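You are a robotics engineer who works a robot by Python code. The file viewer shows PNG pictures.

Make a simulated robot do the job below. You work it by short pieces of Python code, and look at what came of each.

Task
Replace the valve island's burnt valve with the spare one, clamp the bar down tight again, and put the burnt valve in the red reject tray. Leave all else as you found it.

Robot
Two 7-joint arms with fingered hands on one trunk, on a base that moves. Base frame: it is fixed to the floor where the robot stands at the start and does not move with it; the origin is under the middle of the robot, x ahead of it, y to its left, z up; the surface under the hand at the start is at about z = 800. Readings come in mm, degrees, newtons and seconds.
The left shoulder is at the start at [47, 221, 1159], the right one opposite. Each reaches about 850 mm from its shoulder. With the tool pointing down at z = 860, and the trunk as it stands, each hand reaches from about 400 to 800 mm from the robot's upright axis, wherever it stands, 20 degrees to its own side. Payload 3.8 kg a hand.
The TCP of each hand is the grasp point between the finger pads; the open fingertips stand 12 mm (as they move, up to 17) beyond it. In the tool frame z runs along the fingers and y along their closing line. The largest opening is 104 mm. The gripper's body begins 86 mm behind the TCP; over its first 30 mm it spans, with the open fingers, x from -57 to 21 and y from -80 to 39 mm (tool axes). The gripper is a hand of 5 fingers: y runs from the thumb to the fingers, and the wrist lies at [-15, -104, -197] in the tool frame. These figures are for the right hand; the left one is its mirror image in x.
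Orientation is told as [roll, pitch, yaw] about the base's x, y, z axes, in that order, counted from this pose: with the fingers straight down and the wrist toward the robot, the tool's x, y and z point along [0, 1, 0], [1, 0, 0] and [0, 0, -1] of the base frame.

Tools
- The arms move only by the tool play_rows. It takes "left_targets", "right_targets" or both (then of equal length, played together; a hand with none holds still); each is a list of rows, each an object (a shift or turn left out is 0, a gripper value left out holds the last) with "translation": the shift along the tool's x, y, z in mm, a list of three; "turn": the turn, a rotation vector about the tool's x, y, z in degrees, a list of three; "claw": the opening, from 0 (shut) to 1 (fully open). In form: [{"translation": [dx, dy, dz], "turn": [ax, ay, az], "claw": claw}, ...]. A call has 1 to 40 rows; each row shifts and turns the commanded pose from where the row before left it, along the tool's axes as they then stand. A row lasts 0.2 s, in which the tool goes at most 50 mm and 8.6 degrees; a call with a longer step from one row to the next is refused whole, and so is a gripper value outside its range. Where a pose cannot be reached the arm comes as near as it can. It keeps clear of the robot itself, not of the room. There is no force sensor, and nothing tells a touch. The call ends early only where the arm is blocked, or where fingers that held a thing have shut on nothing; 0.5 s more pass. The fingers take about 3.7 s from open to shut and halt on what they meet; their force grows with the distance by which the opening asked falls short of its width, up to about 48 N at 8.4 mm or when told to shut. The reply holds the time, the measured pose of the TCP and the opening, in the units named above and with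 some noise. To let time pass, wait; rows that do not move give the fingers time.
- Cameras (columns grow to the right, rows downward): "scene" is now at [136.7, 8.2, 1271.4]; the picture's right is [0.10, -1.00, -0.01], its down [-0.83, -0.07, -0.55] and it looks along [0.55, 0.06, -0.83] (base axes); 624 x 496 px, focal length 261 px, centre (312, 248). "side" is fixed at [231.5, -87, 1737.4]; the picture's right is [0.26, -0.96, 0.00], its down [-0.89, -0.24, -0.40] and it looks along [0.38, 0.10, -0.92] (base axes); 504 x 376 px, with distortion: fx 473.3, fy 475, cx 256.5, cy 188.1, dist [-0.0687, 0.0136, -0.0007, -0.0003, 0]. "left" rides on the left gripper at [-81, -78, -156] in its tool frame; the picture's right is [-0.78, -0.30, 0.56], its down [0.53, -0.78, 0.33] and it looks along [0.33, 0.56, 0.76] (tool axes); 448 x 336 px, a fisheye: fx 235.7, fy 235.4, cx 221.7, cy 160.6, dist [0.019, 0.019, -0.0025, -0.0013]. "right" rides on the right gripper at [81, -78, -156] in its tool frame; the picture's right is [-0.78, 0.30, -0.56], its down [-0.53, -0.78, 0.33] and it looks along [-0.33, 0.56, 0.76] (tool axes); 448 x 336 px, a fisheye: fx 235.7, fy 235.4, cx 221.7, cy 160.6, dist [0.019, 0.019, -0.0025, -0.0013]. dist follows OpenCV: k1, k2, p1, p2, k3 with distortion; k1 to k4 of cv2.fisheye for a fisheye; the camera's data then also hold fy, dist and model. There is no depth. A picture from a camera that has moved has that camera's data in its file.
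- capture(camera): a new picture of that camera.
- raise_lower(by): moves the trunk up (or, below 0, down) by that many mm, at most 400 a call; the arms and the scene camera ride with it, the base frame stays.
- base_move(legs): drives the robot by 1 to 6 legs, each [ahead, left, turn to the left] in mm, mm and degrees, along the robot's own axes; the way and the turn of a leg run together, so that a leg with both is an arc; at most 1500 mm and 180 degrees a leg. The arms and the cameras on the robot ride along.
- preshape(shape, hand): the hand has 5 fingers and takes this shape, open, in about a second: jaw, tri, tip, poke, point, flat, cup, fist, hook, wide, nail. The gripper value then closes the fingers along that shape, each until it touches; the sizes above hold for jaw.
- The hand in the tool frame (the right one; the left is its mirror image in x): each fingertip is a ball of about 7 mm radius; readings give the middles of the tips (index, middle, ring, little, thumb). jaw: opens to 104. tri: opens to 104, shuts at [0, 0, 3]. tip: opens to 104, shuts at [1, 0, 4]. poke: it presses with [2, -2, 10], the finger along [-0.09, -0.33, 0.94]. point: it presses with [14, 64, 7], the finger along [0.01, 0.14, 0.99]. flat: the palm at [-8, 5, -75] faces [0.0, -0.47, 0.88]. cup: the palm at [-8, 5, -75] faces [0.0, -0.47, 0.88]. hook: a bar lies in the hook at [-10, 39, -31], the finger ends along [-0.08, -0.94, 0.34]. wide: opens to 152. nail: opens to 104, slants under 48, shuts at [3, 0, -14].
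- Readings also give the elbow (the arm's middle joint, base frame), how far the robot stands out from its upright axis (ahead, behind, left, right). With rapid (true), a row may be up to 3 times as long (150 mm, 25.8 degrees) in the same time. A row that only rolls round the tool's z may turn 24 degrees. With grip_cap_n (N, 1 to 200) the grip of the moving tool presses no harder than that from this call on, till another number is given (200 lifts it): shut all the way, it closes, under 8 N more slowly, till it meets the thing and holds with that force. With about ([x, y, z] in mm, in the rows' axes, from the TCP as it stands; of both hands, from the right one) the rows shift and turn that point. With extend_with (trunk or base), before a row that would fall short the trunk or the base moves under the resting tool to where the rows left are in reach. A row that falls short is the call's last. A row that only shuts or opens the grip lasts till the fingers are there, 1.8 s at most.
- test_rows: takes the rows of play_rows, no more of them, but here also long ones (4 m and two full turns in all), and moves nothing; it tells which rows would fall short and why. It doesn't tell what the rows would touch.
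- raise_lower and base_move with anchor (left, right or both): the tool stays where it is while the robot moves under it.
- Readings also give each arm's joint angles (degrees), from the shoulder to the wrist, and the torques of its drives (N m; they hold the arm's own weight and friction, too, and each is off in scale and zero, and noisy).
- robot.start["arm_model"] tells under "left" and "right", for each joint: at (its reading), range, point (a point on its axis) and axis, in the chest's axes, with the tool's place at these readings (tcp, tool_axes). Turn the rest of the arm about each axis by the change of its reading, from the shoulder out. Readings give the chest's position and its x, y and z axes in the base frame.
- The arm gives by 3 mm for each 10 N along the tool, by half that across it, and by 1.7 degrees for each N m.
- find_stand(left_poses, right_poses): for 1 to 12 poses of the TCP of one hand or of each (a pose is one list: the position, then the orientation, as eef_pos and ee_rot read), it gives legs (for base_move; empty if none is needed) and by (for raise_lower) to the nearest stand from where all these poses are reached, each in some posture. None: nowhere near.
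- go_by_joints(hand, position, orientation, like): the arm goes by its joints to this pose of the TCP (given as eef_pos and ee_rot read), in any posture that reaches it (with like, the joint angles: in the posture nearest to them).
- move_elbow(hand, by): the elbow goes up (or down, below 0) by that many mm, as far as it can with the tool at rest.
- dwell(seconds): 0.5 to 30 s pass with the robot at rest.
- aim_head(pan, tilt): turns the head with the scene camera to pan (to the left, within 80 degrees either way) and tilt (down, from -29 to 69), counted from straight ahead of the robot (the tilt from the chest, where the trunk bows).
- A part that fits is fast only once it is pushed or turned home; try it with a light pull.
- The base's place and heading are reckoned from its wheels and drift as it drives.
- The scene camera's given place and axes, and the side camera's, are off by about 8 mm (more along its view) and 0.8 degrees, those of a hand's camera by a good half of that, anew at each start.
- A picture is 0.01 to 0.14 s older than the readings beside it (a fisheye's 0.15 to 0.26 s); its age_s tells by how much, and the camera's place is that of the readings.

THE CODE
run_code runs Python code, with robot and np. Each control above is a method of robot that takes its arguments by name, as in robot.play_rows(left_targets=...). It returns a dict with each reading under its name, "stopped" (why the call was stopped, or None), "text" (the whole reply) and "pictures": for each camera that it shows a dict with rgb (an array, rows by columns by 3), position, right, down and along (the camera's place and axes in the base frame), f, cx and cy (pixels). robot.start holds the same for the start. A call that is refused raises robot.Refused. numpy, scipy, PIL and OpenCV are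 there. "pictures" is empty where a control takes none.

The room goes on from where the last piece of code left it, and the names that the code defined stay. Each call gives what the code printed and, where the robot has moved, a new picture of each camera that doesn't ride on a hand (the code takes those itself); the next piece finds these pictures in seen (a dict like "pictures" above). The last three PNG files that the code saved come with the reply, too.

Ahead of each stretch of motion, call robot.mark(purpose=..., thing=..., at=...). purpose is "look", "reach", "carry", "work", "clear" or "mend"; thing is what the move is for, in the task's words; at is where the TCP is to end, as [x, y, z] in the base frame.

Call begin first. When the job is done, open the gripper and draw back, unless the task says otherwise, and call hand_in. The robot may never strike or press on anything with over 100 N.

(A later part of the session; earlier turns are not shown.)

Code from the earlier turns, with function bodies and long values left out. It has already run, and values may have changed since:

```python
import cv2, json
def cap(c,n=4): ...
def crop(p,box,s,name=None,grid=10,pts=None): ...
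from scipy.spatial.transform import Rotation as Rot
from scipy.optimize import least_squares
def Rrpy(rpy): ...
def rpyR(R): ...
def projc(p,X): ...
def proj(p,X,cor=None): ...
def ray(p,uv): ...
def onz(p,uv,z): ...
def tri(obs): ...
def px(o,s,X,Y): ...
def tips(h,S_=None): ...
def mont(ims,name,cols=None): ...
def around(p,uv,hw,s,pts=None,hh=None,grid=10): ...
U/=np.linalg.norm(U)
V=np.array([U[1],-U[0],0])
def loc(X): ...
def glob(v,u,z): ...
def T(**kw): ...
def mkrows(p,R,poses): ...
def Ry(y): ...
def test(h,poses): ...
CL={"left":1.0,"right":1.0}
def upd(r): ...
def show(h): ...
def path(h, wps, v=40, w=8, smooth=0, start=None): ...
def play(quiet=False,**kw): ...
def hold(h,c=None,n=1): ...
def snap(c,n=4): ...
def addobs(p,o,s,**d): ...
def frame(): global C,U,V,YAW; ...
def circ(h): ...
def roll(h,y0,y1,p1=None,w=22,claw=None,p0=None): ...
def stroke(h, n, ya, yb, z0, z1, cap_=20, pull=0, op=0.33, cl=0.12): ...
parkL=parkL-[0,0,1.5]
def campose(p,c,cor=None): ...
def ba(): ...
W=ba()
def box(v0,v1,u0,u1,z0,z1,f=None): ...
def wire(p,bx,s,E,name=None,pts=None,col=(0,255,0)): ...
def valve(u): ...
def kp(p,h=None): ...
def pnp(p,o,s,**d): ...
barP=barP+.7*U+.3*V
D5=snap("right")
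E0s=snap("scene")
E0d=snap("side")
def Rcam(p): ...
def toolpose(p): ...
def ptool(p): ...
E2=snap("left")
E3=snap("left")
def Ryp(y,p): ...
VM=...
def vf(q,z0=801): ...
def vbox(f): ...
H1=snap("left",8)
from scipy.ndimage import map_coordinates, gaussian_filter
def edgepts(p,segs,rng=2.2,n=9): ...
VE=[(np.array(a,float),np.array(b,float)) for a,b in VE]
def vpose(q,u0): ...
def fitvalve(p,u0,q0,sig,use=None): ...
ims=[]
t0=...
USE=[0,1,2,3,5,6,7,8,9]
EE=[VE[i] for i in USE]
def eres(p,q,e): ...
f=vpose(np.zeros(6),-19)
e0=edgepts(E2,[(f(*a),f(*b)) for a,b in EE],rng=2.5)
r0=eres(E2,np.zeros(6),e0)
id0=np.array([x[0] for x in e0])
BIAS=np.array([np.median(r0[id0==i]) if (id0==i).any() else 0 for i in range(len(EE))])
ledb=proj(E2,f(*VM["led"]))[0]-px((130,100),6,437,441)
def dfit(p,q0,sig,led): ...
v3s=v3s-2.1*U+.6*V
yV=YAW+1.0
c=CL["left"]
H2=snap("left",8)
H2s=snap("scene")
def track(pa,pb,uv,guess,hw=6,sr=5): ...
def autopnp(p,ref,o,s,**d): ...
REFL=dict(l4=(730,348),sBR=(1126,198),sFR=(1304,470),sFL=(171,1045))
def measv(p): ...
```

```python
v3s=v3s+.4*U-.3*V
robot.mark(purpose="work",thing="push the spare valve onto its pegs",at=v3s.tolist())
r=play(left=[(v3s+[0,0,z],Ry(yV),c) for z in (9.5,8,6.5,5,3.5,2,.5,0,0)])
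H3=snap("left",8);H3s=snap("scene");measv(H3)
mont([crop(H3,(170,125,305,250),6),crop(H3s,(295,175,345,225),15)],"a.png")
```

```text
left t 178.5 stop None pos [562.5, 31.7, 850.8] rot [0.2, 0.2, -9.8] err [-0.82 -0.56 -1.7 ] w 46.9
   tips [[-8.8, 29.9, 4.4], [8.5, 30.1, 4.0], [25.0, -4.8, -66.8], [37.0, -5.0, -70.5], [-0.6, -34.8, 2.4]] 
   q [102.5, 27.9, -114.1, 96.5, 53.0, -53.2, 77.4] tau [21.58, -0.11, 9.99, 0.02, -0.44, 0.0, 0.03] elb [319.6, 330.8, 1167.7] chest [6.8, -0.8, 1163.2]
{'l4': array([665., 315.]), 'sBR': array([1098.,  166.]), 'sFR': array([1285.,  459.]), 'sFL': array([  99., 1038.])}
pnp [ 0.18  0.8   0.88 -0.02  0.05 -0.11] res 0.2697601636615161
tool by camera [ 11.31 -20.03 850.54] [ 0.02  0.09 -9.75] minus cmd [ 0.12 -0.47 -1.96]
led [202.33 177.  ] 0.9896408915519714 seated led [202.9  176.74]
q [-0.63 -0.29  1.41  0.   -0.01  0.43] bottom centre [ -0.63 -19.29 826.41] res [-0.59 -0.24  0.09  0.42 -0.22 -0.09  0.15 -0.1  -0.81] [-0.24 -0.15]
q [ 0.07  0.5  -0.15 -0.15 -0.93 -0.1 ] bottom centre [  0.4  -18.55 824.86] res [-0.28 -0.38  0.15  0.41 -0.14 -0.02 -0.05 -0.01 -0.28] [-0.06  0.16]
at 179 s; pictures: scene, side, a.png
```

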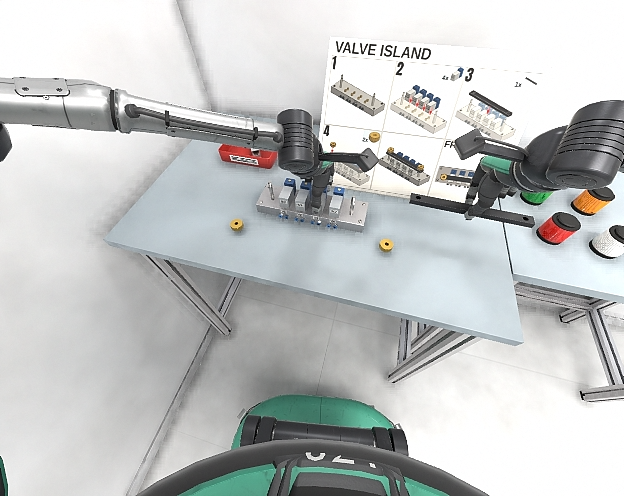

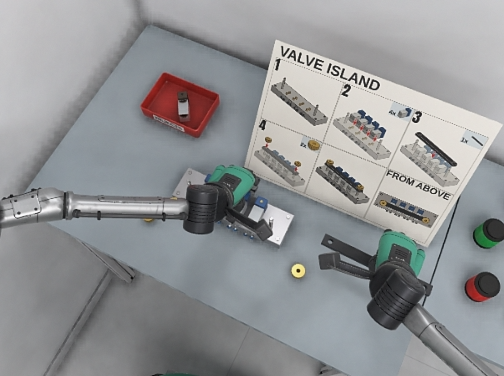

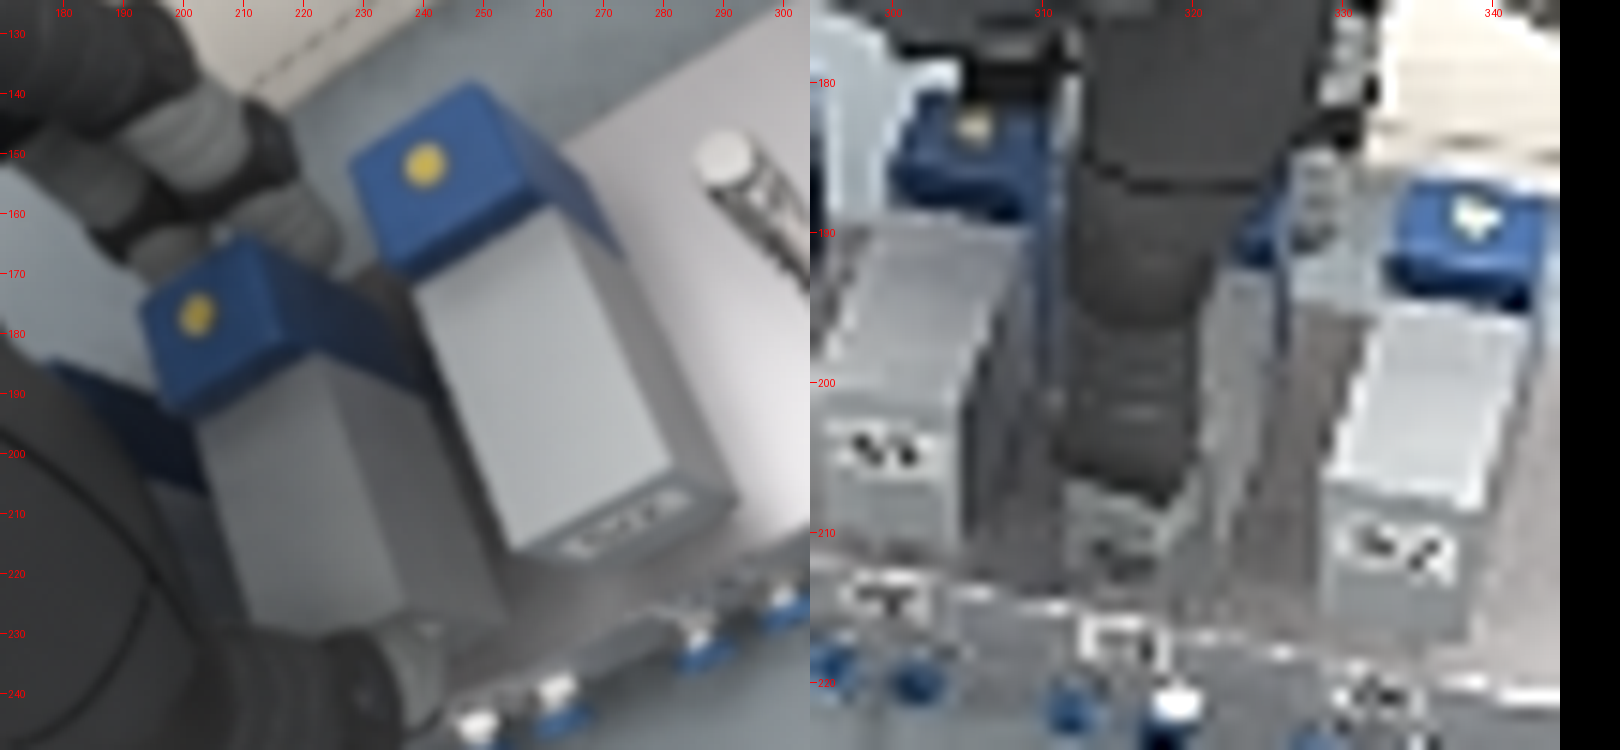

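```python
robot.mark(purpose="work",thing="press the spare valve home",at=(v3s-[0,0,2]).tolist())
r=play(left=[(v3s+[0,0,z],Ry(yV),c) for z in (-2,-4,-6,-6)])
H4=snap("left",8);H4s=snap("scene");measv(H4)
mont([crop(H4,(170,125,305,250),6),crop(H4s,(295,175,345,225),15)],"a.png")
```

```text
left t 179.9 stop None pos [562.5, 32.5, 850.0] rot [0.0, -0.1, -9.8] err [-0.82  0.24  3.5 ] w 45.6
   tips [[-8.8, 29.9, 4.4], [8.5, 30.1, 4.0], [25.0, -4.8, -66.8], [37.0, -5.0, -70.5], [0.7, -35.4, 3.3]] 
   q [102.1, 27.8, -114.0, 96.3, 52.6, -53.0, 77.5] tau [16.19, -0.74, 5.93, 0.06, -0.06, -0.01, 0.03] elb [318.9, 334.4, 1167.9] chest [6.0, 0.1, 1164.7]
{'l4': array([657., 314.]), 'sBR': array([1092.,  167.]), 'sFR': array([1281.,  458.]), 'sFL': array([  93., 1038.])}
pnp [ 0.15 -0.03  0.68  0.04 -0.   -0.02] res 0.39699218481064236
tool by camera [ 11.18 -20.6  849.63] [-0.09 -0.13 -9.79] minus cmd [-0.12 -1.01  3.13]
led [201.5  176.83] 0.9905250072479248 seated led [201.72 176.6 ]
q [-0.24  0.11  0.52  0.01 -0.    0.41] bottom centre [ -0.24 -18.89 825.52] res [-0.41 -0.29  0.15 -0.46 -0.08 -0.05  0.   -0.02 -0.58] [-0.39  0.01]
q [ 0.09  0.46 -0.15  0.12 -0.36  0.27] bottom centre [  0.22 -18.5  824.85] res [-0.33 -0.37  0.19 -0.28 -0.05 -0.06 -0.09  0.09 -0.55] [-0.31  0.11]
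at 180 s; pictures: scene, side, a.png
```

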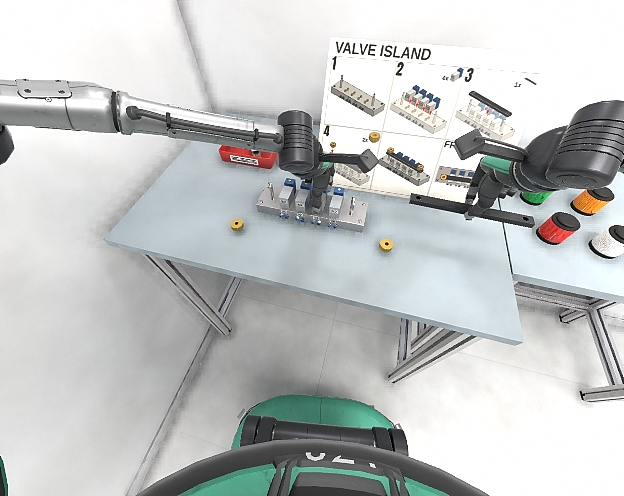

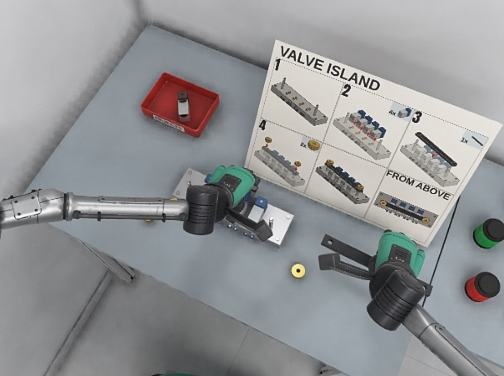

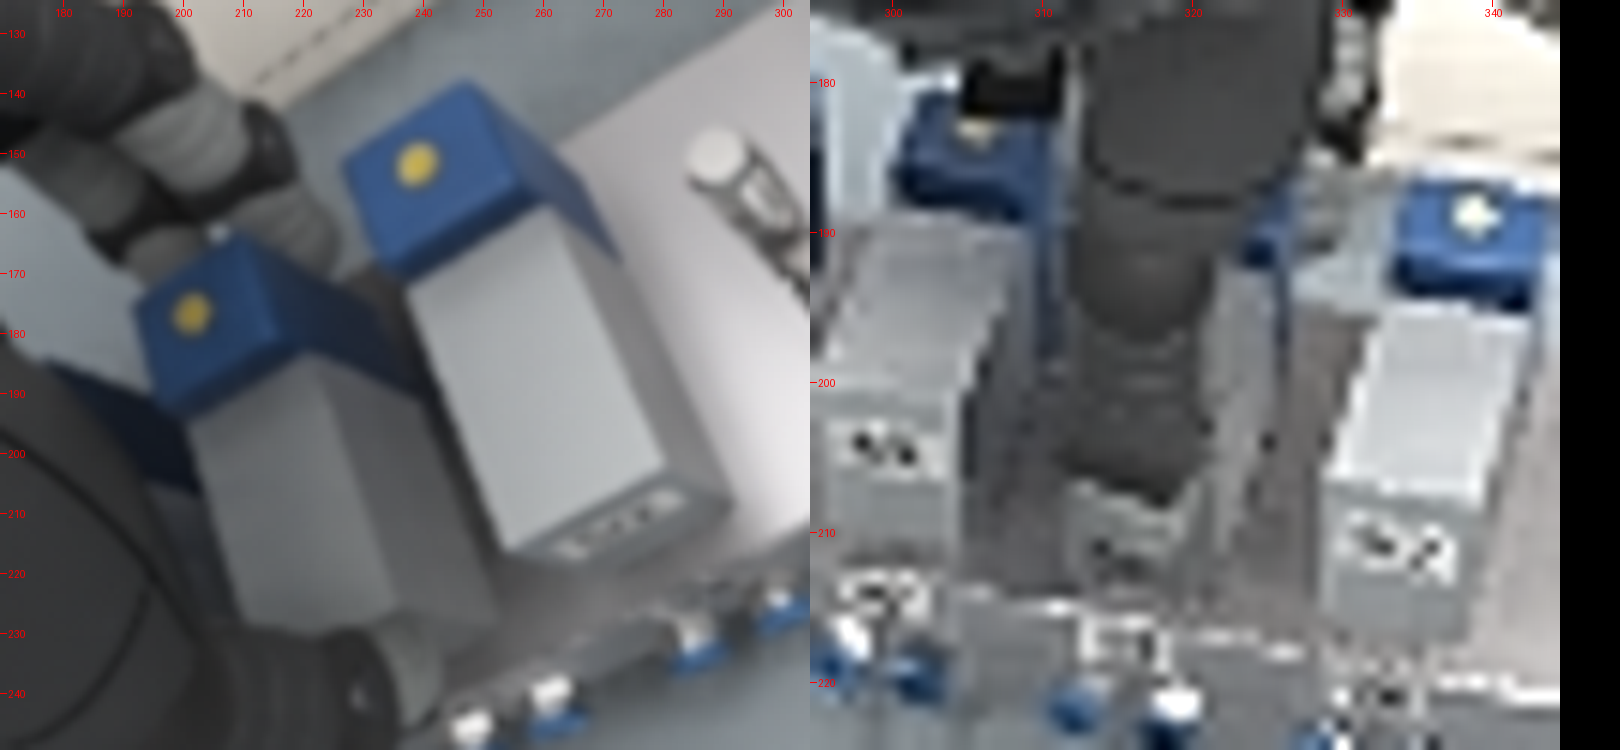

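```python
robot.mark(purpose="work",thing="light pull on the spare valve",at=(v3s+[0,0,1]).tolist())
r=play(left=[(v3s+[0,0,z],Ry(yV),c) for z in (-2,1,2.7,2.7,2.7)])
H5=snap("left",8);H5s=snap("scene");measv(H5)
mont([crop(H5,(170,125,305,250),6),crop(H5s,(295,175,345,225),15)],"a.png")
```

```text
left t 181.4 stop None pos [562.0, 31.7, 853.3] rot [0.1, 0.1, -9.8] err [-1.32 -0.56 -1.9 ] w 46.3
   tips [[-9.4, 30.9, 5.0], [8.7, 30.6, 4.7], [25.0, -4.8, -66.8], [37.0, -5.0, -70.5], [0.1, -35.8, 1.9]] 
   q [102.4, 28.0, -113.7, 96.5, 53.2, -53.4, 77.0] tau [23.28, -0.54, 11.38, -0.38, -0.87, 0.11, 0.09] elb [317.4, 337.2, 1170.2] chest [6.5, -0.9, 1163.0]
{'l4': array([672., 323.]), 'sBR': array([1103.,  175.]), 'sFR': array([1288.,  466.]), 'sFL': array([ 107., 1039.])}
pnp [ 0.56 -0.29  0.03  0.01  0.01 -0.08] res 0.35704678216379193
tool by camera [ 11.82 -20.   852.28] [-0.02  0.02 -9.72] minus cmd [ 0.62 -0.53 -2.92]
led [202.17 177.  ] 0.9879720211029053 seated led [204.38 177.8 ]
q [-0.18 -0.06  3.16 -0.03 -0.01  0.02] bottom centre [ -0.17 -19.07 828.16] res [-0.52 -0.37  0.12  0.34 -0.08 -0.2   0.07  0.01 -0.37] [-0.04 -0.11]
q [ 0.17  0.36  2.3  -0.5  -0.52 -0.29] bottom centre [  0.35 -18.82 827.3 ] res [-0.28 -0.39  0.12  0.22 -0.07 -0.04 -0.03 -0.05 -0.13] [-0.02  0.16]
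at 181 s; pictures: scene, side, a.png
```

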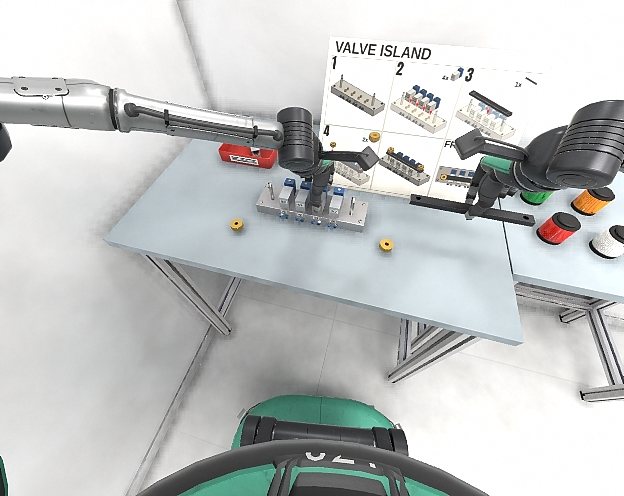

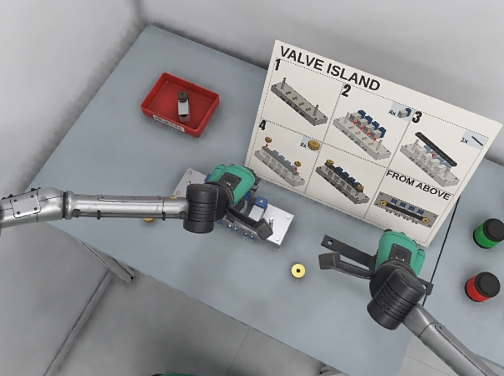

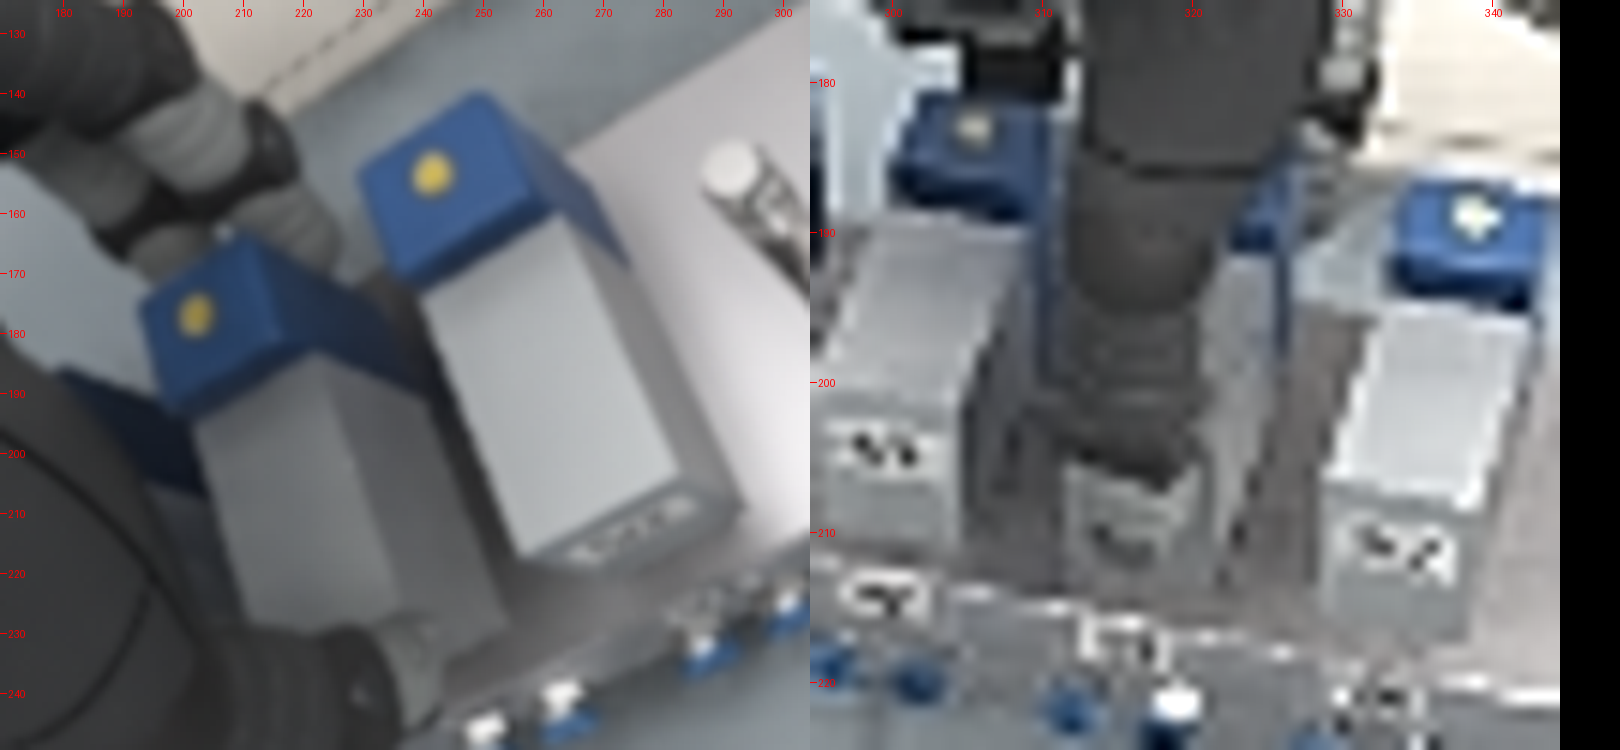

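```python
robot.mark(purpose="work",thing="press the spare valve home",at=(v3s-[0,0,2]).tolist())
r=play(left=[(v3s+[0,0,z],Ry(yV),c) for z in (6,10,12.5,12.5,10,8,6,4,2,0,-1,-1)])
H6=snap("left",8);q=measv(H6)
if q[2]<1.2:
    r=play(left=[(v3s+[0,0,z],Ry(yV),c) for z in (-4,-7,-10,-12,-12,-12)])
    H7=snap("left",8);H7s=snap("scene");measv(H7)
    mont([crop(H7,(170,125,305,250),6),crop(H7s,(295,175,345,225),15)],"a.png")
```

```text
left t 184.4 stop None pos [563.9, 31.6, 850.6] rot [0.0, 0.0, -9.8] err [ 0.58 -0.66 -0.9 ] w 48.2
   tips [[-8.6, 30.2, 3.9], [8.8, 30.0, 3.2], [25.0, -4.8, -66.8], [37.0, -5.0, -70.5], [0.1, -35.8, 1.9]] 
   q [102.8, 27.7, -114.5, 96.4, 53.0, -52.9, 77.7] tau [20.61, -0.54, 9.23, -0.43, -0.67, -0.03, 0.09] elb [320.2, 334.9, 1173.7] chest [7.3, 0.5, 1163.6]
{'l4': array([664., 318.]), 'sBR': array([1103.,  168.]), 'sFR': array([1287.,  464.]), 'sFL': array([  97., 1040.])}
pnp [ 1.04 -0.5   1.29  0.02  0.04 -0.12] res 0.30001443287022767
tool by camera [ 11.94 -19.94 850.08] [-0.04 -0.12 -9.7 ] minus cmd [ 0.76 -0.5  -1.42]
led [202.17 177.  ] 0.9901525974273682 seated led [202.89 177.12]
q [-0.12  0.05  0.96 -0.   -0.01  0.11] bottom centre [ -0.12 -18.95 825.96] res [-0.43 -0.38  0.17   nan -0.11 -0.08  0.09 -0.06 -0.51] [-0.06 -0.03]
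q [ 0.31  0.48  0.1  -0.12 -0.77 -0.2 ] bottom centre [  0.58 -18.57 825.1 ] res [-0.31 -0.39  0.17 -0.12 -0.12 -0.03 -0.04  0.01 -0.4 ] [-0.04  0.15]
left t 186.1 stop None pos [563.1, 32.1, 845.2] rot [0.0, -0.3, -9.9] err [-0.22 -0.16  4.7 ] w 45.7
   tips [[-8.6, 30.2, 3.9], [8.8, 30.0, 3.2], [25.0, -4.8, -66.8], [37.0, -5.0, -70.5], [0.8, -36.0, 3.4]] 
   q [101.8, 27.6, -114.4, 95.9, 52.0, -52.5, 78.0] tau [13.06, -0.42, 2.73, -0.11, 0.37, -0.39, -0.06] elb [317.4, 333.2, 1167.4] chest [6.5, -0.1, 1163.9]
{'l4': array([642., 305.]), 'sBR': array([1091.,  156.]), 'sFR': array([1281.,  454.]), 'sFL': array([  72., 1043.])}
pnp [ 0.33  0.45  0.6   0.02  0.05 -0.08] res 0.288151572329852
tool by camera [ 12.22 -20.39 844.52] [-0.14 -0.26 -9.71] minus cmd [ 0.94 -1.    4.02]
led [198.33 175.  ] 0.9587967395782471 seated led [198.37 175.69]
q [ 3.82  2.83 -4.57 -0.   -0.01  0.29] bottom centre [  3.82 -16.17 820.43] res [ 0.41 -0.49  0.9    nan -0.11  0.21 -0.44  0.59  1.2 ] [-0.24  0.22]
q [-7.42 -6.19  9.72 -4.42  1.94 -0.61] bottom centre [ -8.11 -26.73 834.79] res [ 1.07 -0.63 -0.45  0.54 -0.08 -0.12  0.4  -0.83  0.15] [-0.1   1.52]
at 186 s; pictures: scene, side, a.png
```

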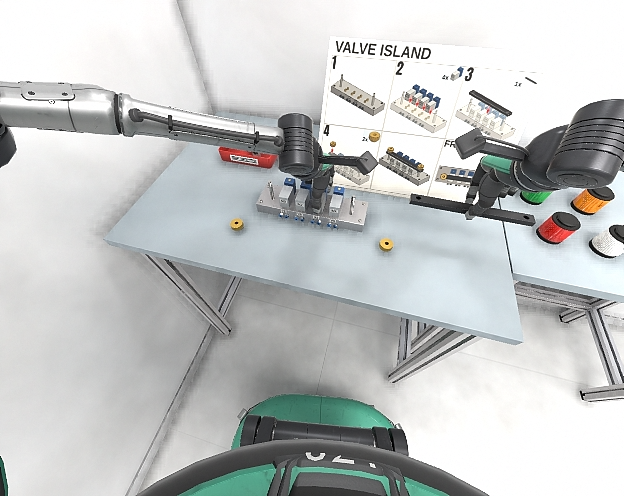

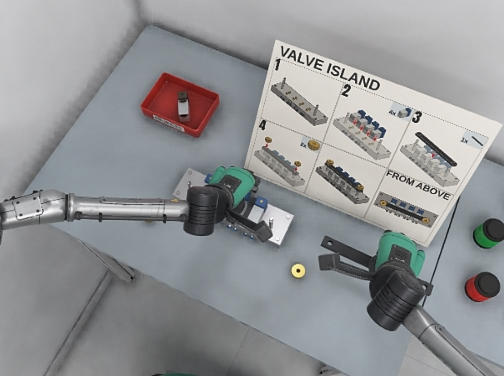

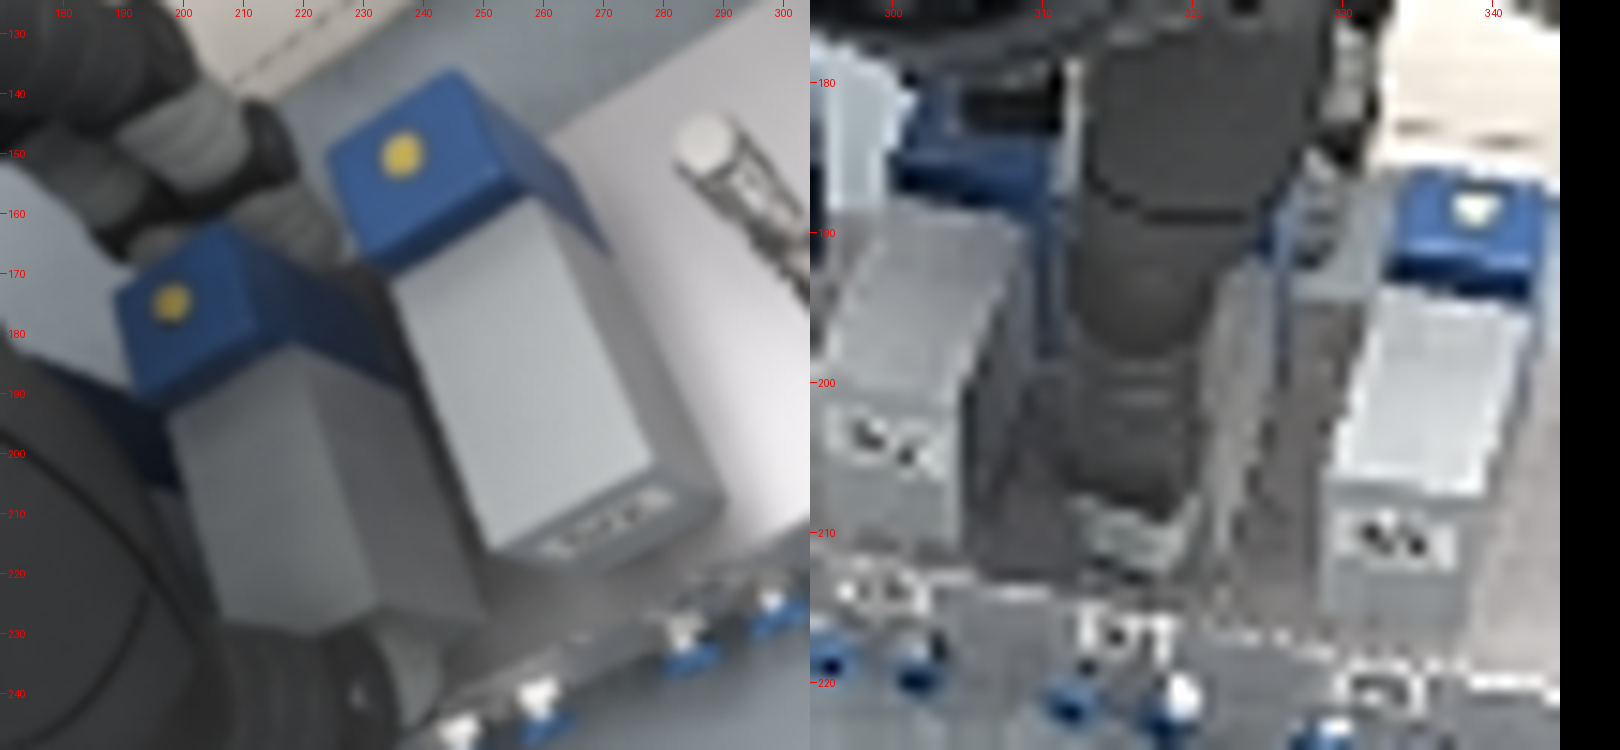

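```python
hovL=parkL+[0,0,100]
robot.mark(purpose="clear",thing="spare valve",at=hovL.tolist())
ll=[(v3s+[0,0,-6.5],Ry(yV),c),(v3s+[0,0,-6.5],Ry(yV),.70)]
ll+=path("left",[(v3s+[0,0,30],Ry(yV),.70),(v3s+[0,0,55],Ry(yV),.70),(hovL,Ry(-10),.44)],v=24,smooth=.6,start=ll[-1]);ll+=[ll[-1]]
r=play(left=ll)
I1=snap("left",8);I1s=snap("scene",8);I1d=snap("side",8);I1r=snap("right")
crop(I1,(235,15,435,170),7,"a.png",pts=kp(I1))
mont([crop(I1s,(255,165,370,235),7),crop(E0s,(255,165,370,235),7),crop(I1d,(175,165,290,240),7),crop(E0d,(175,165,290,240),7)],"b.png",2)
mont([crop(p,(90,70,310,280),3.3) for p in (D5,I1r)],"c.png",2)
```

```text
left t 190.7 stop None pos [501.4, 217.1, 908.2] rot [0.0, 0.1, -9.9] err [ 0.76  0.27 -2.8 ] w 44.1
   tips [[-7.9, 30.2, 4.3], [8.8, 30.0, 3.2], [25.4, -6.7, -55.6], [35.8, -8.0, -62.1], [-0.9, -30.0, 3.5]] 
   q [115.1, 67.7, -118.9, 121.0, 58.3, -51.1, 56.3] tau [16.62, -2.96, 11.07, 0.16, -0.58, 0.26, 0.09] elb [178.2, 479.1, 1185.7] chest [6.5, 0.1, 1164.1]
at 191 s; pictures: scene, side, a.png, b.png, c.png
```

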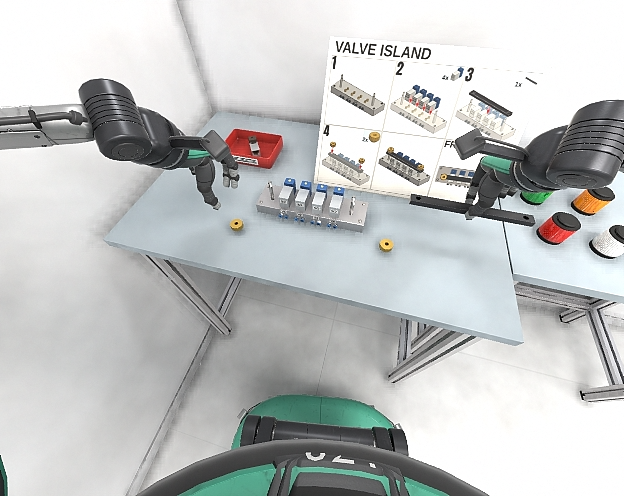

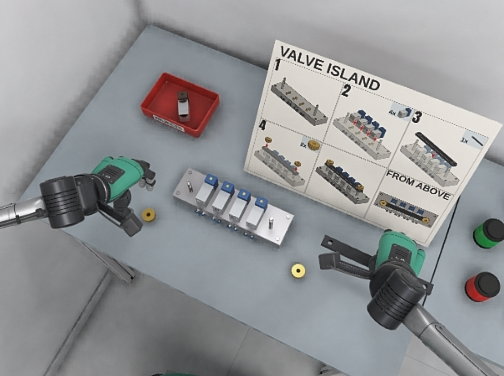

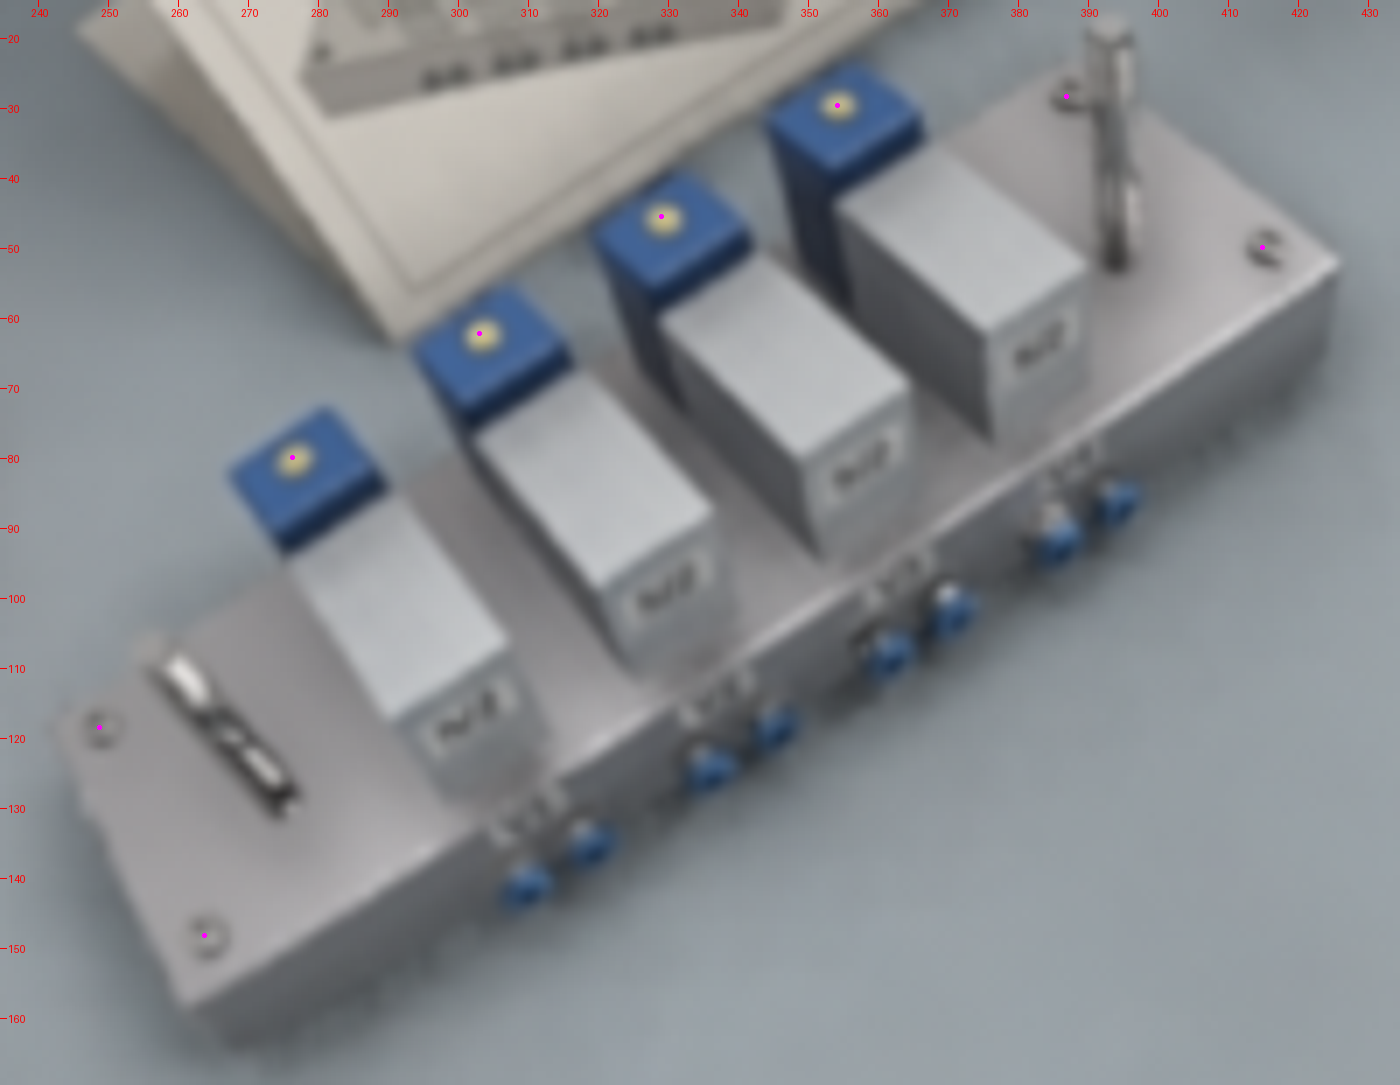

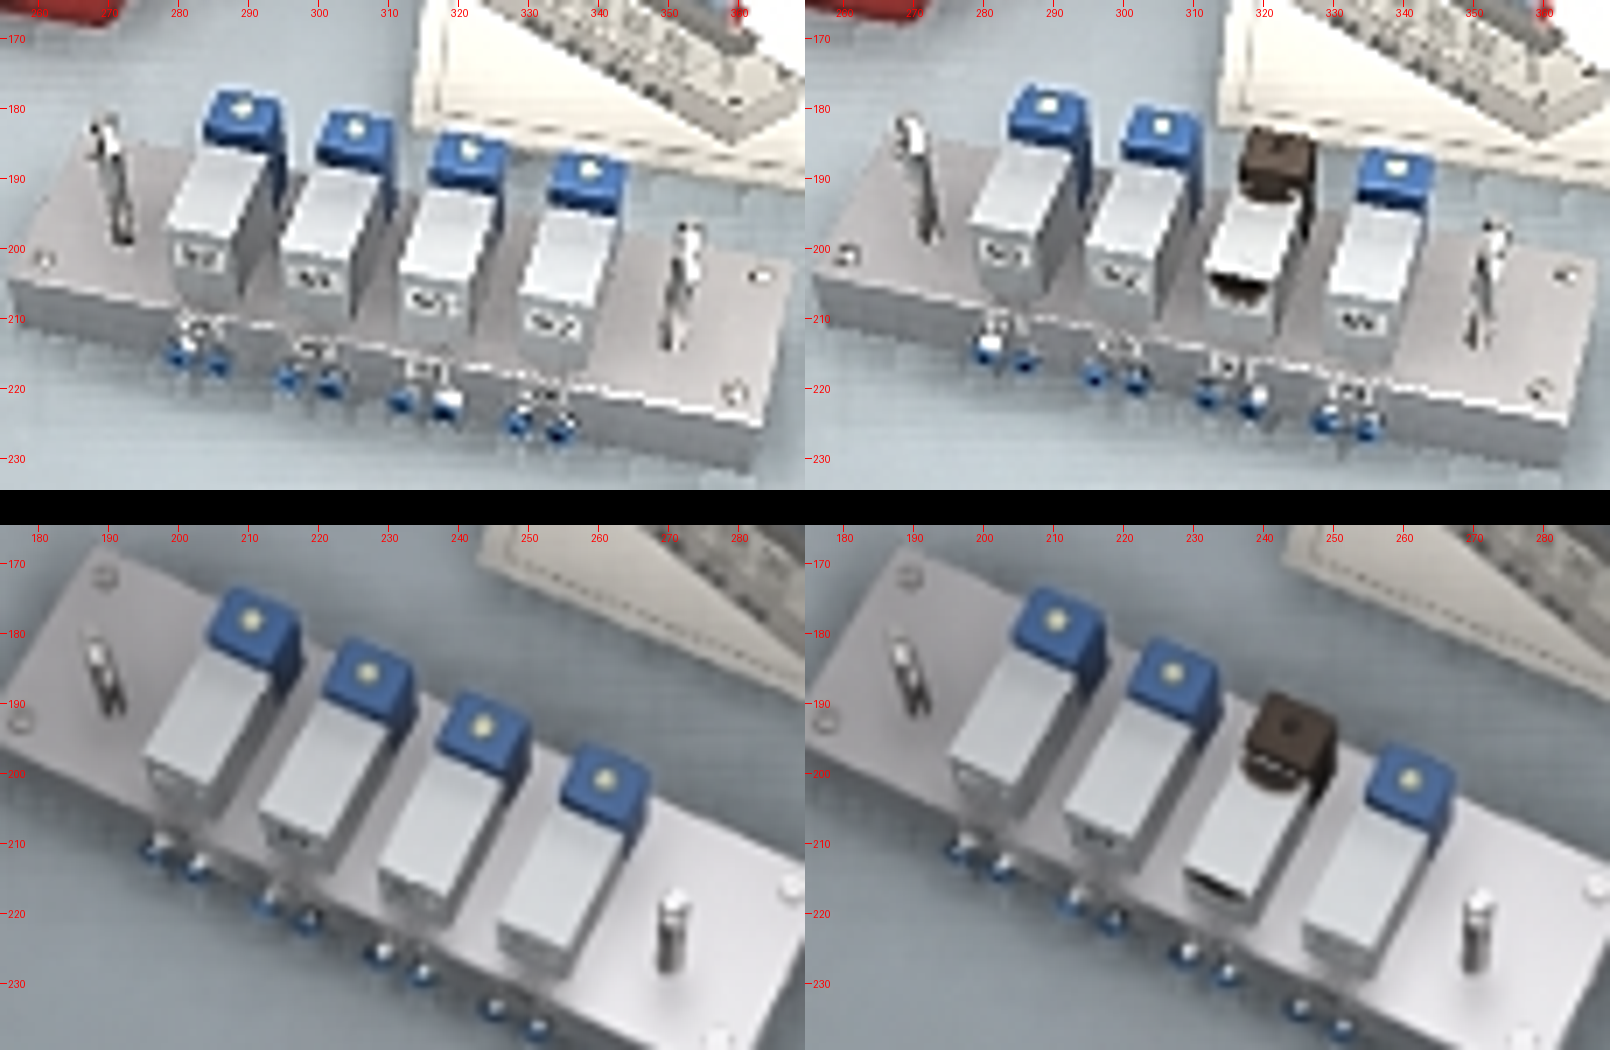

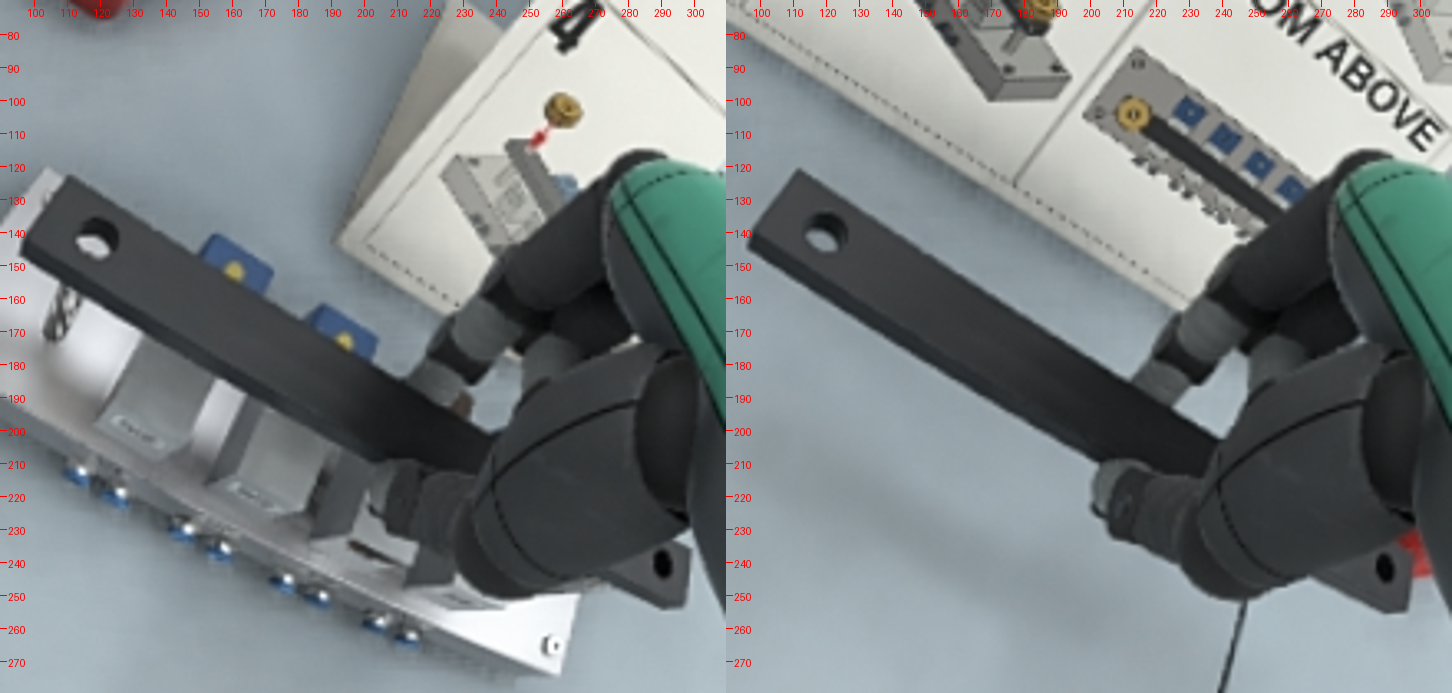

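```python
robot.mark(purpose="carry",thing="bar back onto the studs",at=barP.tolist())
yB=YAW+.7
rr=path("right",[(barP+[0,0,43]-20*U,Ry(yB)),(barP+[0,0,36],Ry(yB))],v=26,smooth=.6)
rr+=[(barP+[0,0,z],Ry(yB),CL["right"]) for z in (30,26,26,26)]
r=play(right=rr)
J1=snap("right",8);J1l=snap("left",8);J1s=snap("scene",8)
crop(J1,(80,90,310,290),6,"a.png",pts=kp(J1,"right"))
crop(J1l,(225,0,435,170),6,"b.png",pts=kp(J1l,"right"))
crop(J1s,(245,140,380,235),9,"c.png")
```

```text
right t 194.3 stop None pos [556.9, 54.4, 890.0] rot [0.0, 0.0, -10.2] err [0.01 1.98 2.3 ] w 13.6
   tips [[2.3, 11.9, 3.8], [-9.4, -2.5, -59.1], [-24.3, -3.8, -65.5], [-36.6, -6.2, -69.7], [0.2, -16.3, 2.8]] 
   q [105.3, 8.3, -110.6, 85.6, -119.3, 72.1, -82.7] tau [15.42, 0.8, 7.47, -1.63, -0.88, 0.04, 0.03] elb [342.3, -236.1, 1187.0] chest [8.1, 1.0, 1162.0]
at 194 s; pictures: scene, side, a.png, b.png, c.png
```

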